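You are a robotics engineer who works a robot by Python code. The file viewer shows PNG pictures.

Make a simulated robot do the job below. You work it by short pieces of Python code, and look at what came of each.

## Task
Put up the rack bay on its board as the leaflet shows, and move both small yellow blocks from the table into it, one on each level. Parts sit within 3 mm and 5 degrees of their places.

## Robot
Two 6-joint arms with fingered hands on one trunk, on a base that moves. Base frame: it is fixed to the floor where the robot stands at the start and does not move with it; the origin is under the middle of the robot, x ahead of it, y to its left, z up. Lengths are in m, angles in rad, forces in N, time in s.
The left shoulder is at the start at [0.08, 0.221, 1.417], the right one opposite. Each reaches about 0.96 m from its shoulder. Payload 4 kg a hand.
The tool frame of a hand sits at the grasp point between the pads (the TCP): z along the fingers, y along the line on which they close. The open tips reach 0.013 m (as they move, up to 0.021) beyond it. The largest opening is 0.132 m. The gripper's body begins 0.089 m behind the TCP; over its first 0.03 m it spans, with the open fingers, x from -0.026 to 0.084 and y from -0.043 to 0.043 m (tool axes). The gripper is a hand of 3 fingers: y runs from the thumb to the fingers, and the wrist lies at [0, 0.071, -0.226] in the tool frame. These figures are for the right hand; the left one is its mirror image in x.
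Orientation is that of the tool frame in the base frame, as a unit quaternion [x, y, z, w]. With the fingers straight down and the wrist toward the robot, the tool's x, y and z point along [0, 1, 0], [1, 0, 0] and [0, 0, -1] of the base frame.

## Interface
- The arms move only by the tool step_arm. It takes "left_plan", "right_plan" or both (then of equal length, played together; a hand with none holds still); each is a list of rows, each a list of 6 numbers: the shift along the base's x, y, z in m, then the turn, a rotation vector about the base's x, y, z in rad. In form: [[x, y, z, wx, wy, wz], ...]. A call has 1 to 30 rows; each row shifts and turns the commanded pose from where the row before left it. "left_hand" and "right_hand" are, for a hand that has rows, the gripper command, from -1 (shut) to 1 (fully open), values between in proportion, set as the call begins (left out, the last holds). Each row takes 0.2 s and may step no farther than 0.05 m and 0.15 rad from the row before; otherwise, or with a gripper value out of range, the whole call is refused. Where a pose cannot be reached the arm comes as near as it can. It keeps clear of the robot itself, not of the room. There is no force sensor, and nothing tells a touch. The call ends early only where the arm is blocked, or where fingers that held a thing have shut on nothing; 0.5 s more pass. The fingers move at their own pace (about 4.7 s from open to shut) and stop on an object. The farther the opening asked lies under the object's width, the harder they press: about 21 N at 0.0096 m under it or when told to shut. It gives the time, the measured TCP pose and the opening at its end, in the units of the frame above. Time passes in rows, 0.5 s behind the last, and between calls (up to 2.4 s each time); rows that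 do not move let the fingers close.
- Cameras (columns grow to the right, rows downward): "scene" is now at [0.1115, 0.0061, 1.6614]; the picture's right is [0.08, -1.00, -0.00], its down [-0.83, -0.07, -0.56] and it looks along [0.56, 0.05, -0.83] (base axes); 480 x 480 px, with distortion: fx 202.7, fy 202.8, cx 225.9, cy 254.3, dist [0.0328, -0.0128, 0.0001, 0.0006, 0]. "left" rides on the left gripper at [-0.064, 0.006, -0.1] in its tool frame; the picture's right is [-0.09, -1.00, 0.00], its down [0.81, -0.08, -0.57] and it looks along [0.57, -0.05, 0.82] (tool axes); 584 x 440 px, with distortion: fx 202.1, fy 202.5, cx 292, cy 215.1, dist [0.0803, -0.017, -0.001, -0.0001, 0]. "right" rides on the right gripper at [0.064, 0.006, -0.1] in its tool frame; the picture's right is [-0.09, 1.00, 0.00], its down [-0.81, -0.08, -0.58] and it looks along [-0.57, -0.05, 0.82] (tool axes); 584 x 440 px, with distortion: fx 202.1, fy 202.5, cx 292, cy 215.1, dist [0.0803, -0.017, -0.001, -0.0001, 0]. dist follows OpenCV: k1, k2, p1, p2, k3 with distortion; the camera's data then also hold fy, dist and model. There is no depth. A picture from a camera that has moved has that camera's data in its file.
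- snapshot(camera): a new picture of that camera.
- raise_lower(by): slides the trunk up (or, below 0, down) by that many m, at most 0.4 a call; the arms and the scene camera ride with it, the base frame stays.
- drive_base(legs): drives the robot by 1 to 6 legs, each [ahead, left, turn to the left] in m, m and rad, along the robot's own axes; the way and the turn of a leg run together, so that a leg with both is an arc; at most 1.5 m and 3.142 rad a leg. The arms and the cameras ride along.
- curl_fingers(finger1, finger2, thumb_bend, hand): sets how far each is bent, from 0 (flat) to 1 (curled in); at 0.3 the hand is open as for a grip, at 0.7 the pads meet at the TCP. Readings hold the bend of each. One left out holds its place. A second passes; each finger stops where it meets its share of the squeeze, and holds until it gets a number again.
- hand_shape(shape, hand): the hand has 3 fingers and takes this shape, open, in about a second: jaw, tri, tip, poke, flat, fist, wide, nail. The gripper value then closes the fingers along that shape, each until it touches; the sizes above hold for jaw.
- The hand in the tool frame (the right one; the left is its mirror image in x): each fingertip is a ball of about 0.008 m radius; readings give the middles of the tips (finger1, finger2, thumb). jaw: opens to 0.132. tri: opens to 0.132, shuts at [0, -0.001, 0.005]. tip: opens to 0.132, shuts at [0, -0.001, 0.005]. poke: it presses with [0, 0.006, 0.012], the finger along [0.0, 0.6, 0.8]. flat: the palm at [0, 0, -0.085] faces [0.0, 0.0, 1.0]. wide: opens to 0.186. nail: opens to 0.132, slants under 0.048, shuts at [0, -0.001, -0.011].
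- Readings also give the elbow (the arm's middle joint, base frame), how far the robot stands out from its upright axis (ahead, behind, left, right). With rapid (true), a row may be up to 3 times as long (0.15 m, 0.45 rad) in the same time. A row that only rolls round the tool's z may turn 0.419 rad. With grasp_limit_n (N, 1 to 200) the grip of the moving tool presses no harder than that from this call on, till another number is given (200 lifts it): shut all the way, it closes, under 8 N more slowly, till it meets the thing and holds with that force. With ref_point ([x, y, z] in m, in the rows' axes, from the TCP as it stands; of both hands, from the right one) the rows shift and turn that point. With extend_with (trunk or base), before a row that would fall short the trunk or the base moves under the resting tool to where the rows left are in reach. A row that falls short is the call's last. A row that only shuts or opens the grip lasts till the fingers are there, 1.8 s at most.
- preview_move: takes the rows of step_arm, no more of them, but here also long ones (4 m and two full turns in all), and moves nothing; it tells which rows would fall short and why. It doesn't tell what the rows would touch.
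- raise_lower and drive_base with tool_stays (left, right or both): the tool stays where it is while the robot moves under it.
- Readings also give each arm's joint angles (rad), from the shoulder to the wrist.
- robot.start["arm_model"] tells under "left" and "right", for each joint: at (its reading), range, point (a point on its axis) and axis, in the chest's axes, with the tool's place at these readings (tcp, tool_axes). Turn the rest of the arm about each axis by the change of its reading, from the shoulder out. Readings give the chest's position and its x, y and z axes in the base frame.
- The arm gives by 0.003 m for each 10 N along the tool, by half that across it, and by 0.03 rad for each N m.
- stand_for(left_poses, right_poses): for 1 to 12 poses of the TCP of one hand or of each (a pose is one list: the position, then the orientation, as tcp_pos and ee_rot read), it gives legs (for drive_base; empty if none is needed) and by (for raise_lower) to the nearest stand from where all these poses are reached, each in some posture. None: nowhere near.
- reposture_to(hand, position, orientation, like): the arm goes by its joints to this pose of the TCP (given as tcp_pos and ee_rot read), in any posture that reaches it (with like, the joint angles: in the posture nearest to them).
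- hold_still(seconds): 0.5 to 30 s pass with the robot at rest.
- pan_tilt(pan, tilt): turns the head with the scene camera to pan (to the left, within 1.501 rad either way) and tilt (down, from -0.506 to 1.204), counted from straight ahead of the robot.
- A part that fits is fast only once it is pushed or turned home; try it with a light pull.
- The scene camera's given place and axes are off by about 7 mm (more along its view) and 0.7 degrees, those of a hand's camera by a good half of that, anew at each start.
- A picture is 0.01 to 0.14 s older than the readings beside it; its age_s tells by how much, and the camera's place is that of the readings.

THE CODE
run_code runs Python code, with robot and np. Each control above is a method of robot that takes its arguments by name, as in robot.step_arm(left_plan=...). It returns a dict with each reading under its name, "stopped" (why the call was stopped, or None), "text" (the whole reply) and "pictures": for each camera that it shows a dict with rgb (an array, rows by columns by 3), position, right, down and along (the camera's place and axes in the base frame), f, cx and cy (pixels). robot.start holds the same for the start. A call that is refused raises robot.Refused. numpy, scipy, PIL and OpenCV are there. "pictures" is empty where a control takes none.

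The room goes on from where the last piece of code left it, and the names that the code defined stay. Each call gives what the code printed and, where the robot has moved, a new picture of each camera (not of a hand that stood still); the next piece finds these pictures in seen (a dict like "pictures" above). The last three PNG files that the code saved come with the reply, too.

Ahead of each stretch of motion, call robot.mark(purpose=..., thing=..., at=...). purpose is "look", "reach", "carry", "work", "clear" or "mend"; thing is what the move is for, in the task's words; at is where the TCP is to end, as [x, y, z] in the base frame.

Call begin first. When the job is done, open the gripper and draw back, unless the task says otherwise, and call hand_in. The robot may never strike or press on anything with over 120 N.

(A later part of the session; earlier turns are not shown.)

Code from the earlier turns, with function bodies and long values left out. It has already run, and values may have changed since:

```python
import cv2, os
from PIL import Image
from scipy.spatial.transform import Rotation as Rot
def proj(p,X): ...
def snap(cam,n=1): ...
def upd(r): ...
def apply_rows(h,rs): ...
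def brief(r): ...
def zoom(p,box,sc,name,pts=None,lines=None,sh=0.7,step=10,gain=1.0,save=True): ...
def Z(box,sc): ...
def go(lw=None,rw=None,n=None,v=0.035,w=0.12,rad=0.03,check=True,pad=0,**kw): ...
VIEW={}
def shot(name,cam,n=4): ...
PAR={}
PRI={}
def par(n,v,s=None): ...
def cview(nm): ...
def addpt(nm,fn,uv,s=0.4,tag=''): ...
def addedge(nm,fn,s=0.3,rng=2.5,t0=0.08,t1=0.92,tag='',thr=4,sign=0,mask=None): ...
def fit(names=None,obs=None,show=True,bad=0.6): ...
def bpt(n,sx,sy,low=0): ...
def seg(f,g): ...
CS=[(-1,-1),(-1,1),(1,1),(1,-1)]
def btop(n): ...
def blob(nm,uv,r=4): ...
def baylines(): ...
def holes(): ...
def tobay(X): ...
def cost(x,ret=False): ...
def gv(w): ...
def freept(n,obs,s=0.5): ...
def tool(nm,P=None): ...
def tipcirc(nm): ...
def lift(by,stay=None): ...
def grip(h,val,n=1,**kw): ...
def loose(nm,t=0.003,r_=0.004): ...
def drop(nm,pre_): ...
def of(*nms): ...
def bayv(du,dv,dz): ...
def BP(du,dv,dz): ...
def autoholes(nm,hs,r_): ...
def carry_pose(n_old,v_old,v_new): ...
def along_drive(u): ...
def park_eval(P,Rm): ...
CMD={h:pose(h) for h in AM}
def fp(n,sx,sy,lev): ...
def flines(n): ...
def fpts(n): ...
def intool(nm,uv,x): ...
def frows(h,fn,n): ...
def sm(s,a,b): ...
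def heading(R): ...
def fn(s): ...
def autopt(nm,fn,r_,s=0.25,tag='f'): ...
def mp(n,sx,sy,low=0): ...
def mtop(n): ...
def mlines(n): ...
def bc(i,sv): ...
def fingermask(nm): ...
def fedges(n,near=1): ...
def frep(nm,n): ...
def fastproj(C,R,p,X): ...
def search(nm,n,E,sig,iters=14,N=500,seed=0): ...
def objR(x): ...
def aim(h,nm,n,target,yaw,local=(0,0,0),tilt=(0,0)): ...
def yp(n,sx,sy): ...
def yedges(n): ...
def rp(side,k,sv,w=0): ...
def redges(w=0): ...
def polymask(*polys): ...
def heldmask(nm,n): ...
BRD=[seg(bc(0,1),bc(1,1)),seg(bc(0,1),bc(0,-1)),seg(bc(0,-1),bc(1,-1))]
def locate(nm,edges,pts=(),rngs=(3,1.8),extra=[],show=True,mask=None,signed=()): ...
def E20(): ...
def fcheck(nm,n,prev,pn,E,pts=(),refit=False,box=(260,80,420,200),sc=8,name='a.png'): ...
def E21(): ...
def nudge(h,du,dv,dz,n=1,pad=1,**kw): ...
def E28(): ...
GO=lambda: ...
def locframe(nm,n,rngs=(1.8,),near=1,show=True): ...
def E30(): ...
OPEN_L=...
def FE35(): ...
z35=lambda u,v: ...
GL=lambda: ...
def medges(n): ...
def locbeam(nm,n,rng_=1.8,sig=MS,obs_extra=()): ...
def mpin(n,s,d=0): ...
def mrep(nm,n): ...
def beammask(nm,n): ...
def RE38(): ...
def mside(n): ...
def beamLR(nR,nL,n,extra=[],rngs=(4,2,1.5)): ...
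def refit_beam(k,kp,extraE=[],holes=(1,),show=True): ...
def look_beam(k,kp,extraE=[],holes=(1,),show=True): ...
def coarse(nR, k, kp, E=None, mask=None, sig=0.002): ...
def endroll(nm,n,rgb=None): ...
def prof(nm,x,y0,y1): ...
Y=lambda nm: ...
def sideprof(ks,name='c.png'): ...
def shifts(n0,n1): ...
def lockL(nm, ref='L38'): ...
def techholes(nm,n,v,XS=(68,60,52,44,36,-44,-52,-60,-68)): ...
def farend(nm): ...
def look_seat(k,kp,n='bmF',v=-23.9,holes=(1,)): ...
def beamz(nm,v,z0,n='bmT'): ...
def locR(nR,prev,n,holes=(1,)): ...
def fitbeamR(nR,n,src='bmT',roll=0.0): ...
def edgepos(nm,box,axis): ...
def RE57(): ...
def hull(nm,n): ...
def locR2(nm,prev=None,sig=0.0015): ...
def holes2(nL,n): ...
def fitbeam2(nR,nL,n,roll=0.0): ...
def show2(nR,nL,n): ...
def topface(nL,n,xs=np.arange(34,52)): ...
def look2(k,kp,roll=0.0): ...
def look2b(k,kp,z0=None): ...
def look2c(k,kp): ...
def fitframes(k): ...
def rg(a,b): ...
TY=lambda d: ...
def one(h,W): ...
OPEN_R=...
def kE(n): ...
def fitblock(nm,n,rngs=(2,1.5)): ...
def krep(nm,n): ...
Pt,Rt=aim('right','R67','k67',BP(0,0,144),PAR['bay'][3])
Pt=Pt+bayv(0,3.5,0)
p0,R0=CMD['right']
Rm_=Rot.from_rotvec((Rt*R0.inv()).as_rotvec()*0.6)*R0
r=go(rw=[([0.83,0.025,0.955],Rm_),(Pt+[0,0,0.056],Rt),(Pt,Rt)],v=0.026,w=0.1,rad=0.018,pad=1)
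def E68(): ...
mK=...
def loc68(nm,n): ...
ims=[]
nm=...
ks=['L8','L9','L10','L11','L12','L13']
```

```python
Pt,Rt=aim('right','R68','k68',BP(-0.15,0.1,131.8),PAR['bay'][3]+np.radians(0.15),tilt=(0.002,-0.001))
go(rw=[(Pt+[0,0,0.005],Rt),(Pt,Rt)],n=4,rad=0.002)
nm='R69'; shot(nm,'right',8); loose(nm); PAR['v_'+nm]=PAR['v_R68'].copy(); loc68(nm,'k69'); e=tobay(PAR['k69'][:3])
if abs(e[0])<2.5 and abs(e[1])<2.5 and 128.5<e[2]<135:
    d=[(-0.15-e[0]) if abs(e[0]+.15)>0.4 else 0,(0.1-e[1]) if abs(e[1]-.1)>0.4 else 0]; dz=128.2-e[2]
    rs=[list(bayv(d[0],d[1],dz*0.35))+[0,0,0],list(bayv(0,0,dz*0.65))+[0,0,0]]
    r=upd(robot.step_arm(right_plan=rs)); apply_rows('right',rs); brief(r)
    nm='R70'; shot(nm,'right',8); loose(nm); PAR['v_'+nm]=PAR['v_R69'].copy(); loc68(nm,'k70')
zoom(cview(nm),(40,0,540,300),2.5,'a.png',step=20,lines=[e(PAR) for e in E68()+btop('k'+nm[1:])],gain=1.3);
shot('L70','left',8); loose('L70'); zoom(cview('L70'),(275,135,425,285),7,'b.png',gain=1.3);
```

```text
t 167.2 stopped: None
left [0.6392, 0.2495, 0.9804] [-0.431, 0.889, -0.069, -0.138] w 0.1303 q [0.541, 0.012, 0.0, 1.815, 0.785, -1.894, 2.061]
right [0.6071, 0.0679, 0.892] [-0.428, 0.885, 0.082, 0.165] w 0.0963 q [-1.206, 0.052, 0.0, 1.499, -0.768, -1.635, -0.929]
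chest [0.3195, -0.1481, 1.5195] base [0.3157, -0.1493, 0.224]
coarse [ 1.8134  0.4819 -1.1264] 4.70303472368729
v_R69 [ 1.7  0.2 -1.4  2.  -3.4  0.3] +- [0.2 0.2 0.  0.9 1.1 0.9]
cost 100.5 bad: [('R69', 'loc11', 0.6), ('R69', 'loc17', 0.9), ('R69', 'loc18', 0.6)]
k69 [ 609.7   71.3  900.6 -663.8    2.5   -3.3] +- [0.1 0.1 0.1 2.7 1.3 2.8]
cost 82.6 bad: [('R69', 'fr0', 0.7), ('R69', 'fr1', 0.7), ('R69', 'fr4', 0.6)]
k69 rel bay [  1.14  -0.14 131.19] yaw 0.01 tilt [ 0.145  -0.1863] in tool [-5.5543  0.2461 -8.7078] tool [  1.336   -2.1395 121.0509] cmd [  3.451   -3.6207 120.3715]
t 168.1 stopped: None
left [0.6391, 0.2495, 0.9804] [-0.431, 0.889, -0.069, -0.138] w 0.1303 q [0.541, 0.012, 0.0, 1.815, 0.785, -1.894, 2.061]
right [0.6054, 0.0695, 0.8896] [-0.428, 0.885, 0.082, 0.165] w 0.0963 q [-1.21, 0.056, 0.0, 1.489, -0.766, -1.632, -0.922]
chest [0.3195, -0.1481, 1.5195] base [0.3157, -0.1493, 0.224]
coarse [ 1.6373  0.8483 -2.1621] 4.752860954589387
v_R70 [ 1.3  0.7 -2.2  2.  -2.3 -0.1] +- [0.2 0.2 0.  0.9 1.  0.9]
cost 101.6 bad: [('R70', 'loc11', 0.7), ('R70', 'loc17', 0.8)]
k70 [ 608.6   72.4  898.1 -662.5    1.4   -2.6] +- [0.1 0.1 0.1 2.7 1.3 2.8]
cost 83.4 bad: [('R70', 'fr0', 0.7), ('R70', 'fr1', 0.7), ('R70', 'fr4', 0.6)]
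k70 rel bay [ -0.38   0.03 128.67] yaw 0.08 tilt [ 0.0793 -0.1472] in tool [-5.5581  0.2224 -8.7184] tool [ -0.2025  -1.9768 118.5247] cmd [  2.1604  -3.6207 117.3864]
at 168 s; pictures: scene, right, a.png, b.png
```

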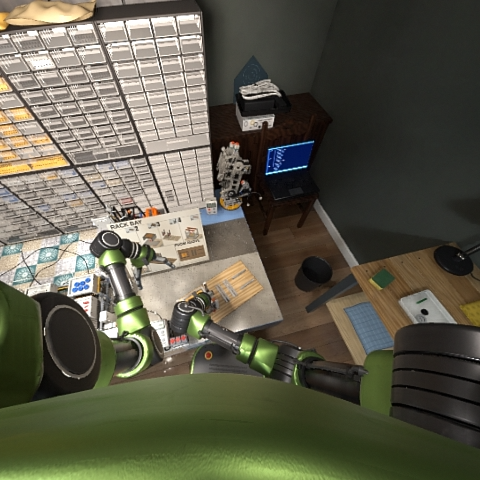

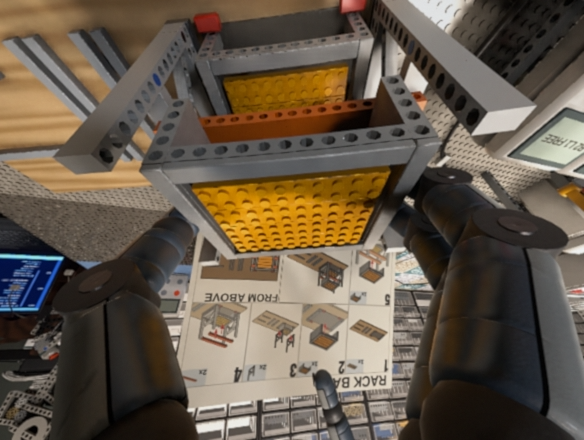

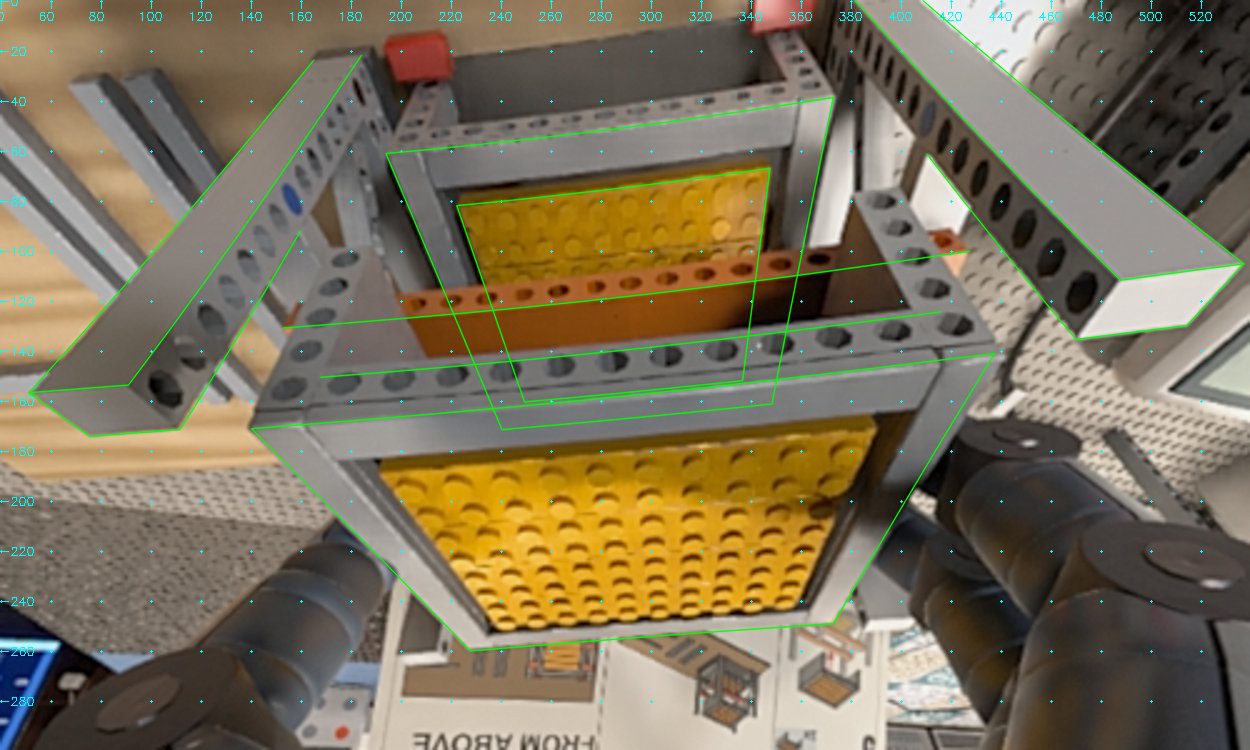

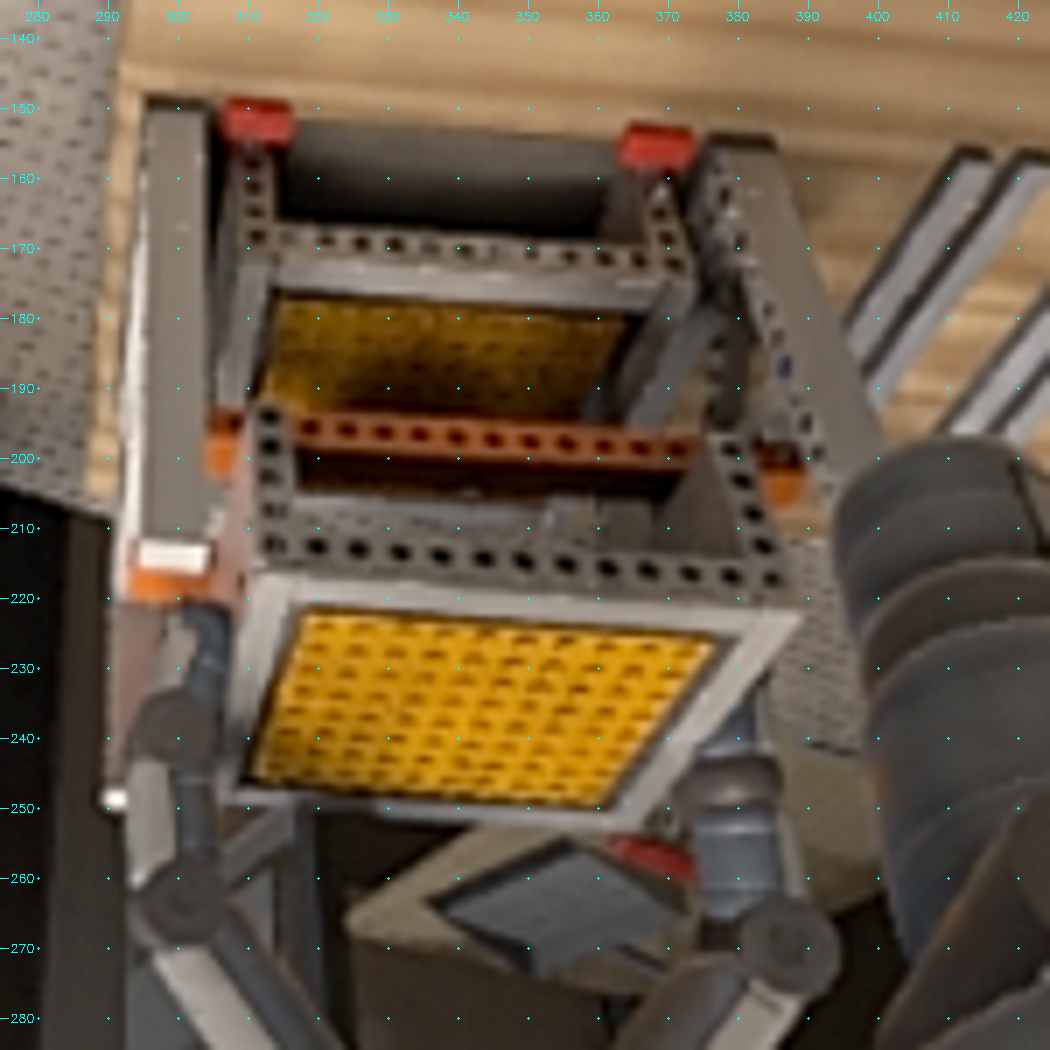

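```python
Pe=BP(30,-110,235)
robot.mark(purpose='clear',thing='small yellow block (second)',at=Pe.tolist())
r=nudge('right',0,0,-0.5,n=1,pad=1,right_hand=gv(0.128)); print(r['right_fingertips'])
nm='R71'; shot(nm,'right',8); loose(nm); PAR['v_'+nm]=PAR['v_R70'].copy(); loc68(nm,'k71')
zoom(cview(nm),(40,0,540,300),2.5,'a.png',step=20,lines=[e(PAR) for e in E68()+btop('k71')],gain=1.3);
if r['right_gripper_width']>0.12:
    p0,R0=CMD['right']
    go(rw=[(p0+[0,0,0.065],R0),(Pe,R0)],v=0.024,rad=0.025,right_hand=1)
```

```text
t 169.6 stopped: None
left [0.6391, 0.2495, 0.9804] [-0.431, 0.889, -0.069, -0.138] w 0.1303 q [0.541, 0.012, 0.0, 1.815, 0.785, -1.894, 2.061]
right [0.6054, 0.0696, 0.8899] [-0.428, 0.885, 0.082, 0.165] w 0.1273 q [-1.21, 0.056, 0.0, 1.489, -0.766, -1.634, -0.922]
chest [0.3195, -0.1481, 1.5195] base [0.3157, -0.1493, 0.224]
[[0.0119, 0.0724, 0.0051], [-0.0115, 0.0718, 0.0049], [0.0004, -0.0738, 0.0041]]
coarse [ 1.5129  0.9249 -2.0936] 4.748609935829945
v_R71 [ 1.4  0.7 -2.2  2.4 -2.1  0.3] +- [0.2 0.2 0.  0.9 1.  0.8]
cost 107.7 bad: [('R71', 'loc11', 0.7), ('R71', 'loc17', 0.8), ('R71', 'loc18', 0.6)]
k71 [ 608.6   73.1  897.2 -660.1    0.6   -8.1] +- [0.1 0.1 0.1 2.8 1.4 2.7]
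cost 62.7 bad: [('R71', 'fr7', 0.8)]
k71 rel bay [ -0.78   0.64 127.79] yaw 0.22 tilt [ 0.0339 -0.4636] in tool [-5.6152  0.5597 -7.5211] tool [ -0.2727  -1.8569 118.7337] cmd [  2.1604  -3.6207 116.8864]
t 172.6 stopped: None
left [0.6393, 0.2492, 0.9804] [-0.431, 0.889, -0.068, -0.139] w 0.1303 q [0.541, 0.014, 0.0, 1.813, 0.784, -1.894, 2.063]
right [0.5644, -0.0298, 1.0083] [-0.428, 0.885, 0.082, 0.165] w 0.131 q [-1.304, -0.206, 0.0, 2.101, -0.822, -1.946, -1.11]
chest [0.3179, -0.1499, 1.5207] base [0.3157, -0.1493, 0.224]
at 173 s; pictures: scene, right, a.png
```

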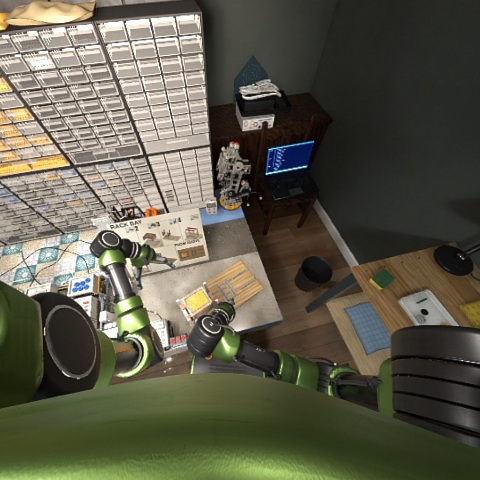

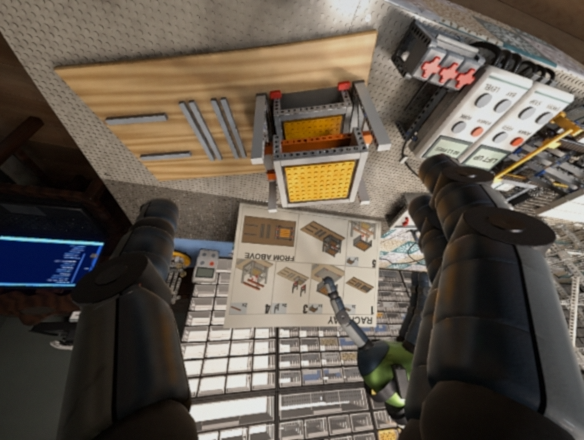

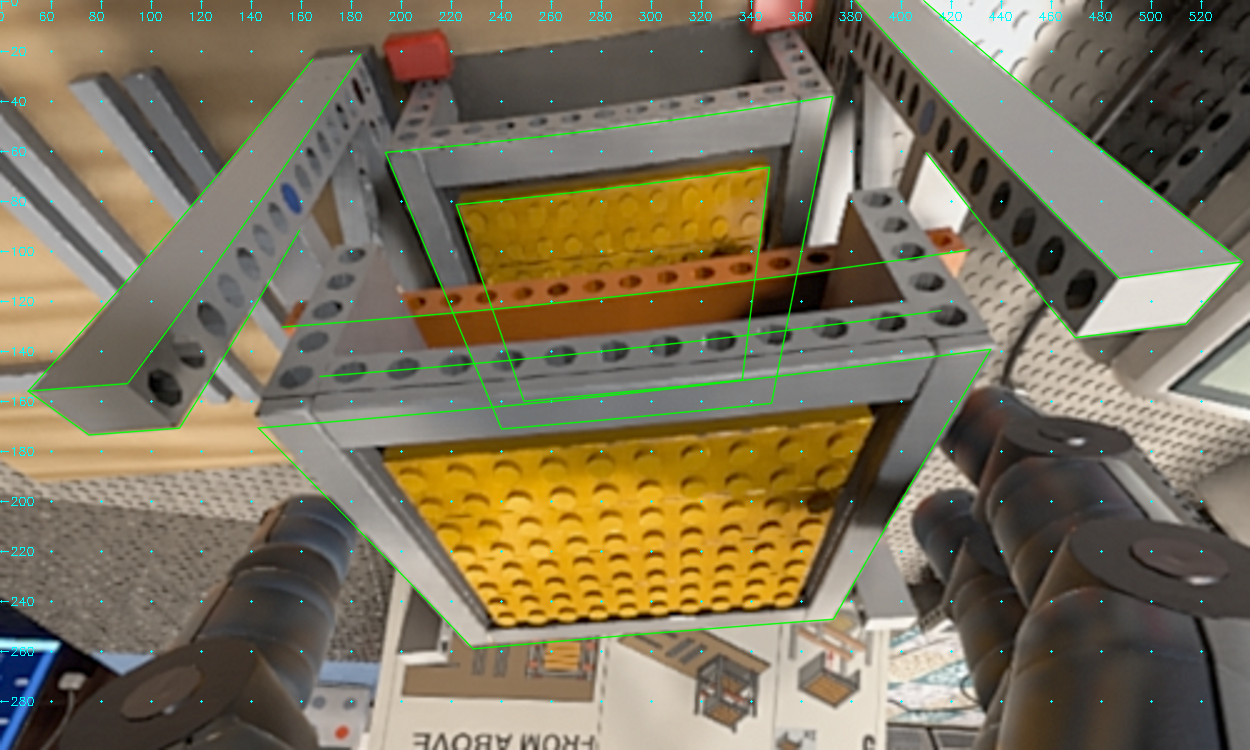

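```python
shot('R72','right',10); shot('L72','left',10)
for nm in ('R72','L72'): loose(nm)
par('kF',np.r_[BP(-0.4,0,127.5),PAR['bay'][3],0,0],[.005]*3+[.03]*3)
def khull(nm): return cv2.convexHull(np.float32(proj(cview(nm),np.array([bpt('kF',*c,l)(PAR) for c in CS for l in (0,1)]))))[:,0]
ER=E68()[:12]+[btop('blkA')[i] for i in range(4)]+redges()+redges(1)+list(BRD)
EL=[e for i,e in enumerate(FE35()) if i%8 in (0,2,3)]+btop('blkA')+redges()+redges(1)+[BRD[0]]
for nm,E,m0 in (('R72',ER,OPEN_R),('L72',EL,OPEN_L)):
    m1=polymask(khull(nm)); mk=lambda uv:m0(uv)&m1(uv)
    coarse(nm,0,0,E=E,mask=mk,sig=0.002); locate(nm,E,mask=mk,rngs=(2,1.5))
for rg_ in (2,1.3):
    for nm in ('R72','L72'):
        drop(nm,'fr')
        for i,e in enumerate(btop('kF')+yedges('kF')): addedge(nm,e,tag='fr%d'%i,rng=rg_)
    fit(names=['kF'],obs=[o for o in of('R72','L72') if o[5].startswith('fr')],show=rg_<2)
for n in ('kF','blkA','frA','frB','bmF2','m61'): print(n,np.round(tobay(PAR[n][:3]),1),'yaw %.2f'%np.degrees(PAR[n][3]-PAR['bay'][3]),np.round(np.degrees(PAR[n][4:]),2))
Lr=[e(PAR) for e in E68()[:14]+btop('kF')+[btop('blkA')[3]]]; Ll=[e(PAR) for e in EL[:6]+btop('kF')+mtop('m61')]
Image.fromarray(np.hstack([zoom(cview('R72'),(240,65,400,220),4,'',gain=1.3,step=20,lines=l,save=False) for l in (None,Lr)])).save('a.png')
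Image.fromarray(np.hstack([zoom(cview('L72'),(275,135,415,270),4.6,'',gain=1.3,step=20,lines=l,save=False) for l in (None,Ll)])).save('b.png')
Image.fromarray(VIEW['R72']['rgb'][195:335,215:390][::-1,::-1]).resize((1225,980),Image.LANCZOS).save('c.png')
```

```text
coarse [ 2.2618  1.4477 -0.1746] 5.091866796578723
v_R72 [ 1.1  3.  -0.8 -2.5 -3.5 -3. ] +- [0.3 0.4 0.2 1.3 0.8 0.9]
cost 105.5 bad: [('R72', 'loc10', 0.8), ('R72', 'loc15', 0.7)]
coarse [-2.2895 -5.2915  0.5464] 4.390522671041551
v_L72 [-1.3 -3.6 -0.7 -4.3  0.1 -2.4] +- [0.9 0.7 1.  2.6 2.5 1.6]
cost 66.3 bad: [('L72', 'loc25', 0.7)]
kF [ 606.7   71.   898.2 -675.    -2.2   -1.6] +- [0.1 0.1 0.1 3.5 2.8 3.5]
cost 77.3 bad: [('L72', 'fr5', 1.1)]
kF [ -1.   -2.2 128.8] yaw -0.63 [-0.13 -0.09]
blkA [-0.7 -0.1 39.2] yaw -0.15 []
frA [-68.1   0.   72.2] yaw 0.07 [ 0.02 -0.02]
frB [67.8  0.3 72.4] yaw 0.06 [ 0.11 -0.07]
bmF2 [ -0.2 -23.6  81.8] yaw 180.19 [-0.01 -0.15]
m61 [-0.3 24.1 81.9] yaw 180.17 [-0.01 -0.12]
at 173 s; pictures: a.png, b.png, c.png
```

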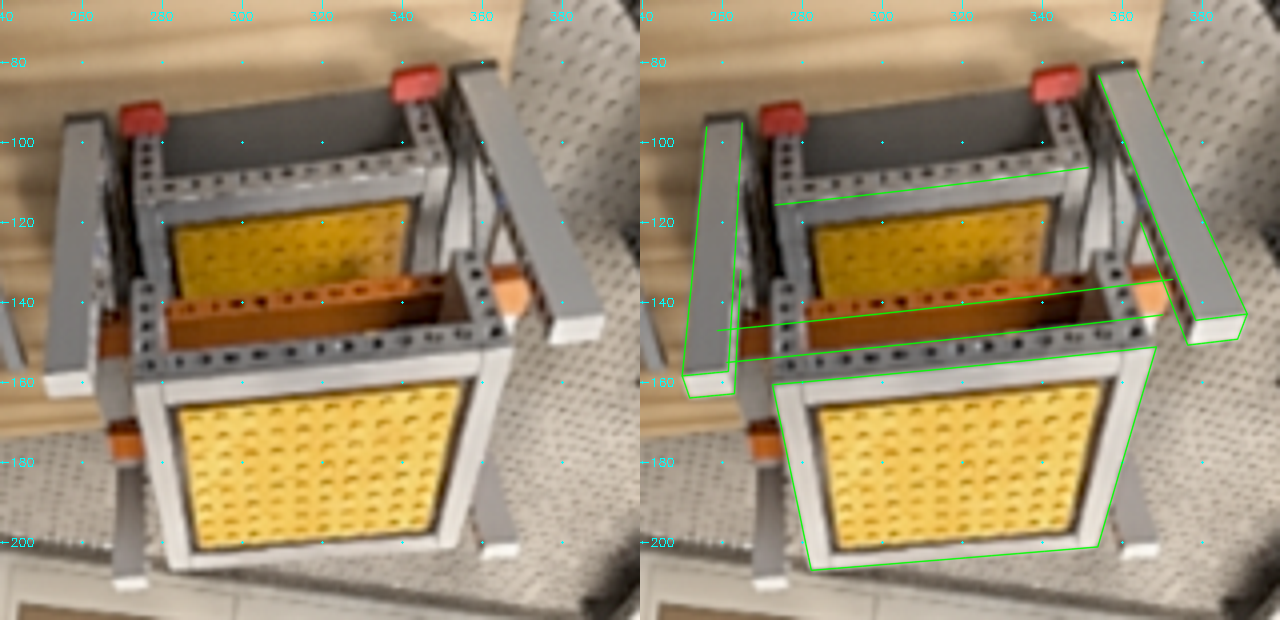

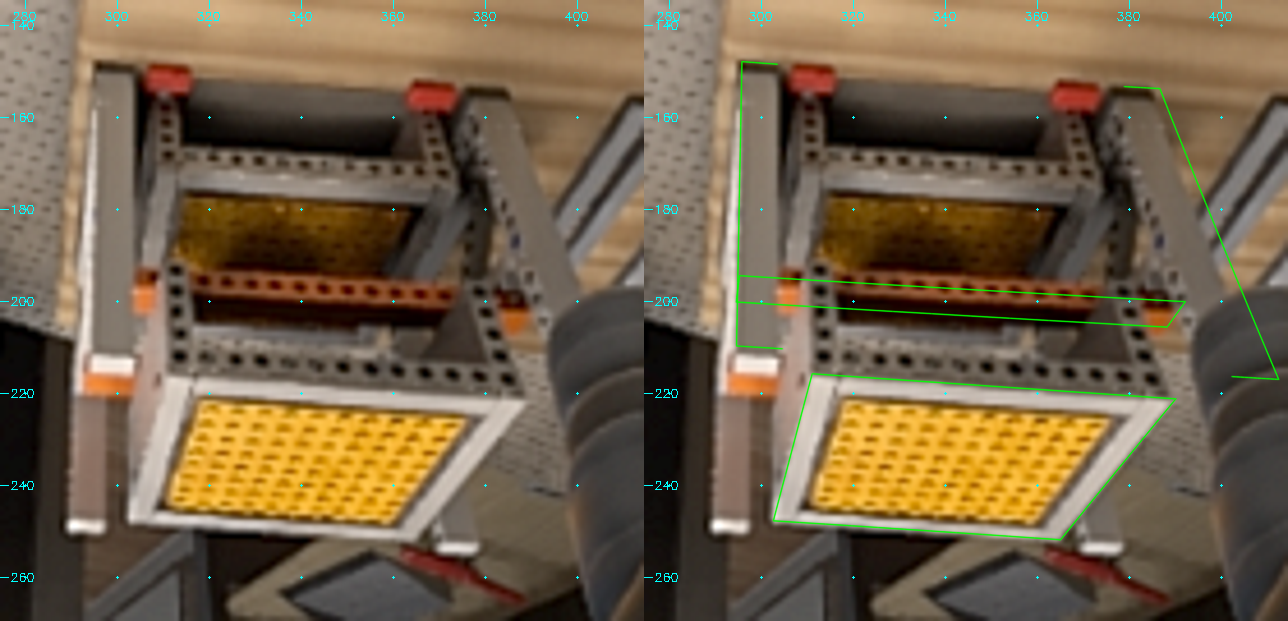

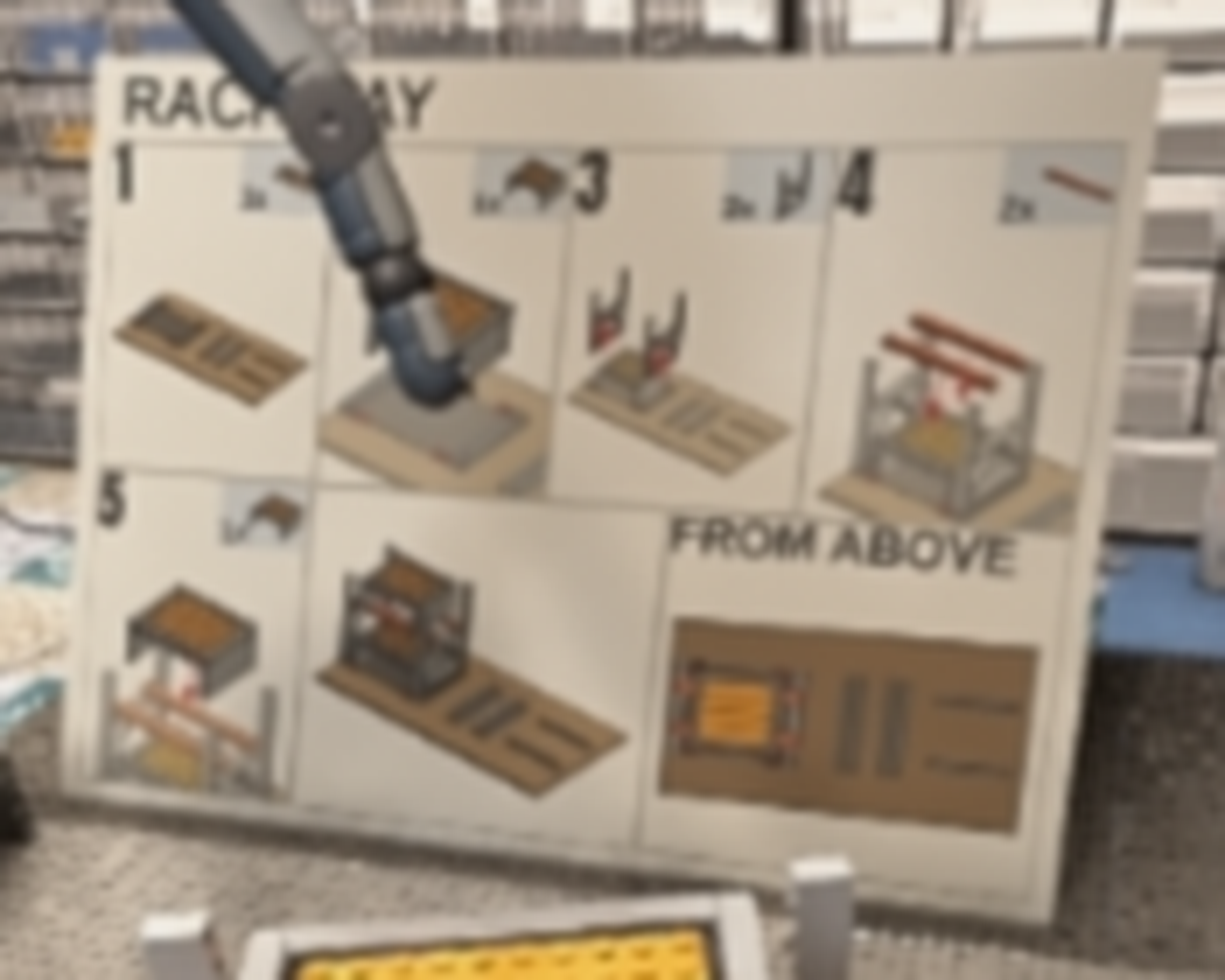

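```python
nm='L72'; drop(nm,''); PAR['v_'+nm]=np.zeros(6); z=Z((275,135),4.6)
def topc(n_,s): return lambda P:fp(n_,0,s,'topc')(P)
for fn,uv in ((topc('frA',1),(112,363)),(topc('frA',-1),(87,526)),(topc('frB',-1),(457,548))): addpt(nm,fn,z(*uv),0.4,'h')
fit(names=['v_'+nm],obs=of(nm))
m1=polymask(khull(nm)); mk=lambda uv:OPEN_L(uv)&m1(uv)
EL2=EL[:6]+btop('blkA')+redges()+redges(1)+[seg(fp('frA',-1,s,l),fp('frA',1,s,l)) for s in (-1,1) for l in ('top','topi')]
locate(nm,EL2,mask=mk,rngs=(1.3,1.2))
for views in (('R72',),('L72',),('R72','L72')):
    par('kF',np.r_[BP(-0.4,0,127.8),PAR['bay'][3],0,0],[.005,.005,.0003,.03,.003,.003])
    for rg_ in (1.6,1.3):
        for nm in views:
            drop(nm,'fr')
            for i,e in enumerate(btop('kF')+yedges('kF')): addedge(nm,e,tag='fr%d'%i,rng=rg_)
        fit(names=['kF'],obs=[o for o in of(*views) if o[5].startswith('fr')],show=False)
    print(views,np.round(tobay(PAR['kF'][:3]),2),np.degrees(PAR['kF'][3]-PAR['bay'][3]))
PAR['k71']=PAR['k70'].copy(); PAR['k71'][2]-=0.001; search('R71','k71',kE('k71'),[.001,.001,.001,.005,.005,.005]); fitblock('R71','k71',rngs=(1.5,)); krep('R71','k71')
Ll=[e(PAR) for e in EL2[:6]+btop('kF')+mtop('m61')]
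Image.fromarray(np.hstack([zoom(cview('L72'),(275,135,415,270),4.6,'',gain=1.3,step=20,lines=l,save=False) for l in (None,Ll)])).save('b.png')
zoom(cview('R71'),(40,0,540,300),2.5,'a.png',step=20,lines=[e(PAR) for e in E68()[:12]+btop('k71')+yedges('k71')],gain=1.3);
p=snap('scene',6); Image.fromarray(p['rgb'][130:370,20:300]).resize((1260,1080),Image.LANCZOS).save('c.png')
```

```text
v_L72 [ 0.8 -0.4  0.8  0.  -0.8 -0.3] +- [1.3 1.3 1.4 3.3 3.6 3.2]
cost 1.2 bad: []
v_L72 [ 0.9 -0.2  0.5 -1.4 -1.6 -1.2] +- [0.6 0.4 0.5 1.3 1.4 1.6]
cost 51.7 bad: [('L72', 'loc7', 0.6)]
('R72',) [ -0.79  -1.44 128.23] -0.6291283011921597
('L72',) [ -1.18  -0.04 128.16] -0.9656861854023436
('R72', 'L72') [ -0.92  -0.87 127.77] -0.7774017799448544
k71 [ 607.6   71.7  897.2 -672.     5.7   -1.3] +- [0.1 0.1 0.1 2.4 1.2 2.5]
cost 46.8 bad: [('R71', 'fr3', 0.7)]
k71 rel bay [ -0.78  -1.1  127.83] yaw -0.46 tilt [ 0.3241 -0.0746] in tool [-4.0183  0.5529 -8.1952] tool [ -0.2727  -1.8569 118.7337] cmd [  30. -110.  235.]
at 173 s; pictures: b.png, a.png, c.png
```

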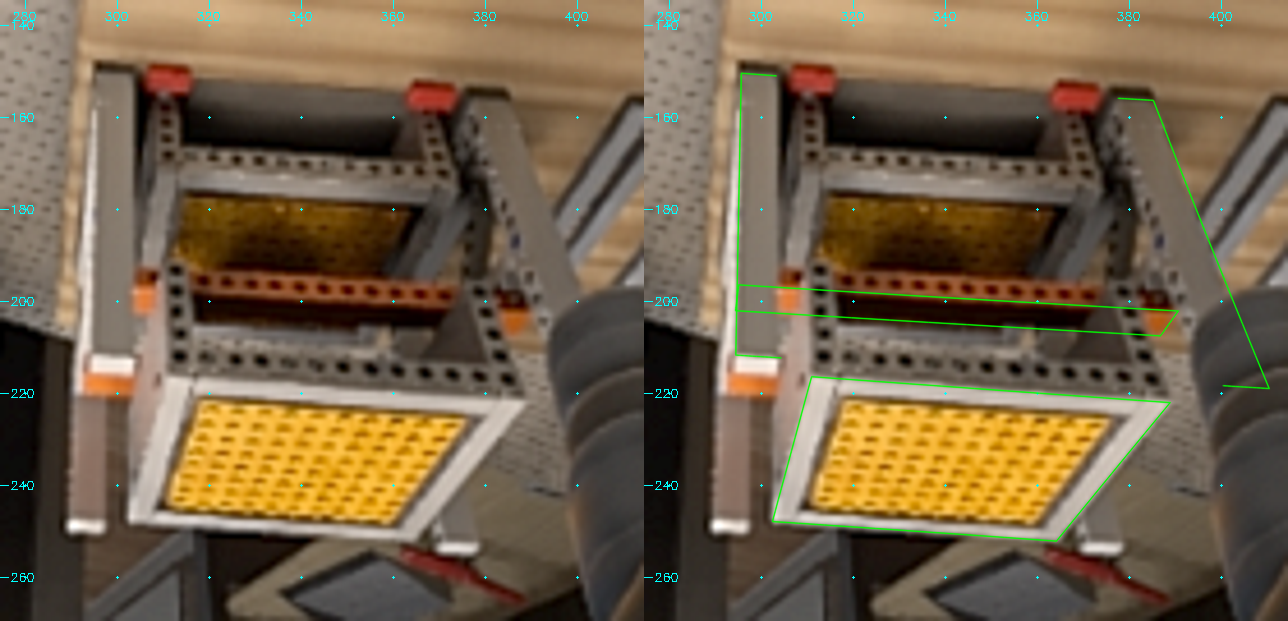

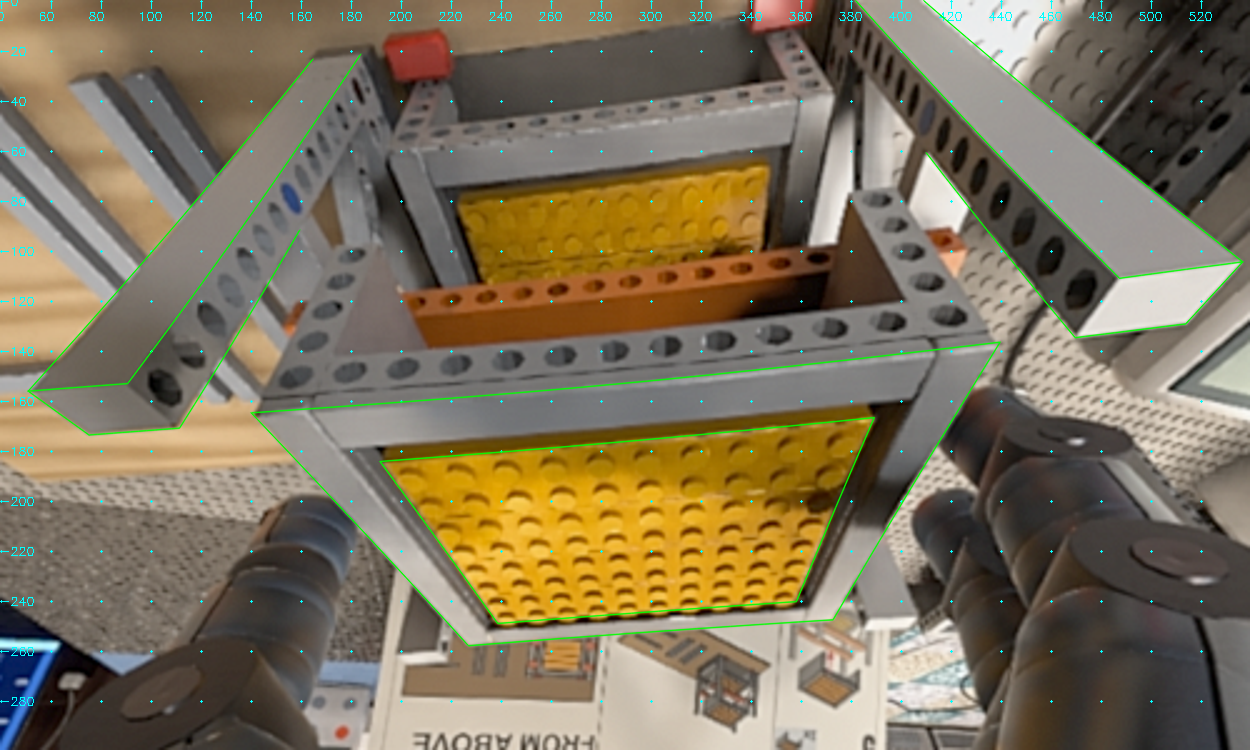

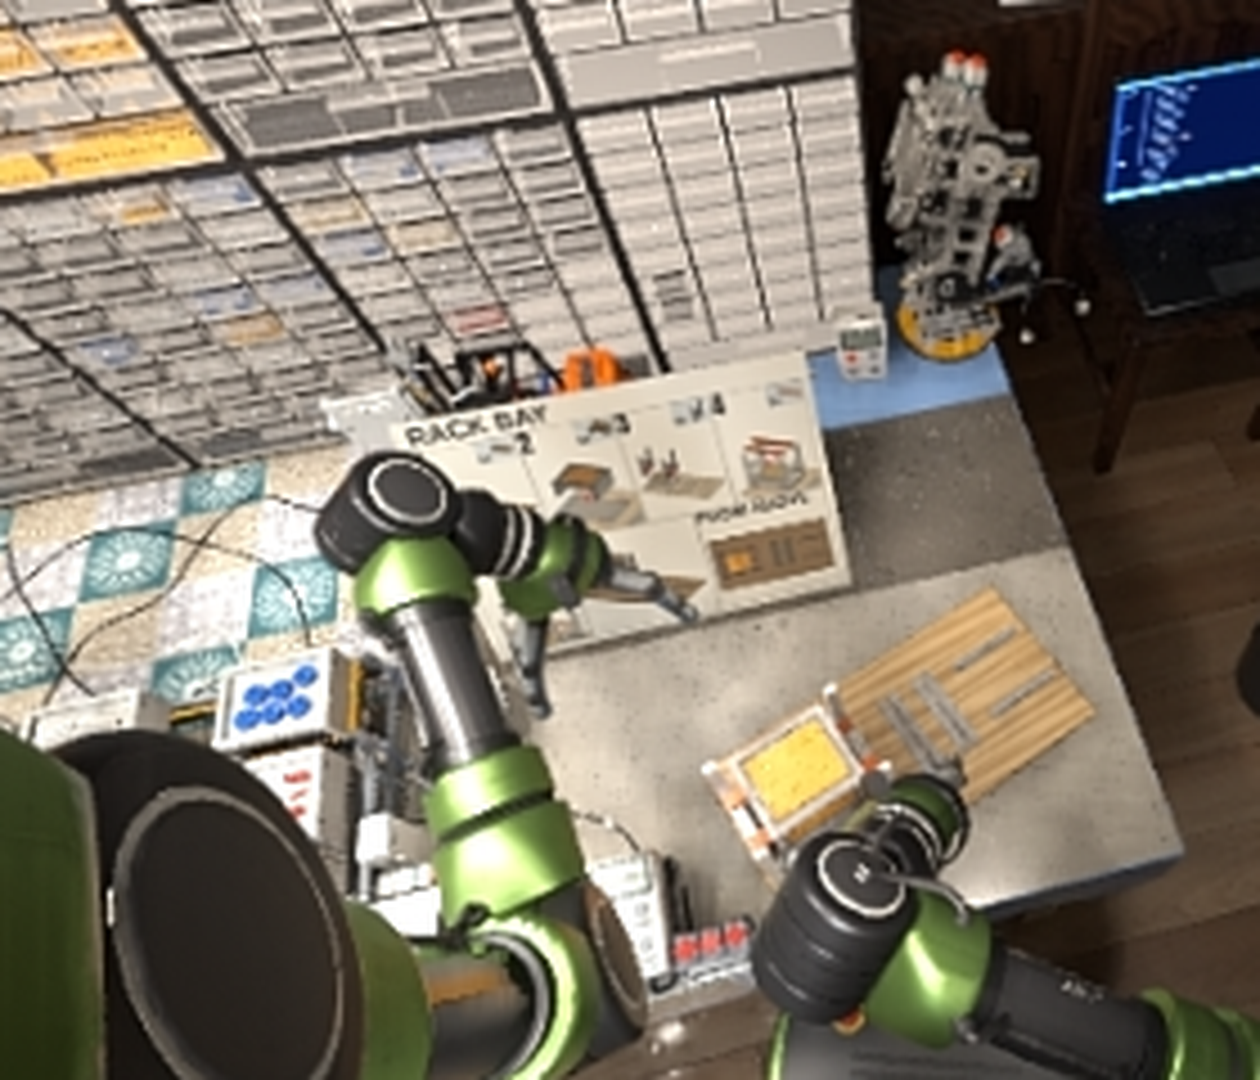

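Request:
hand_in()

```text
Handed in.
```

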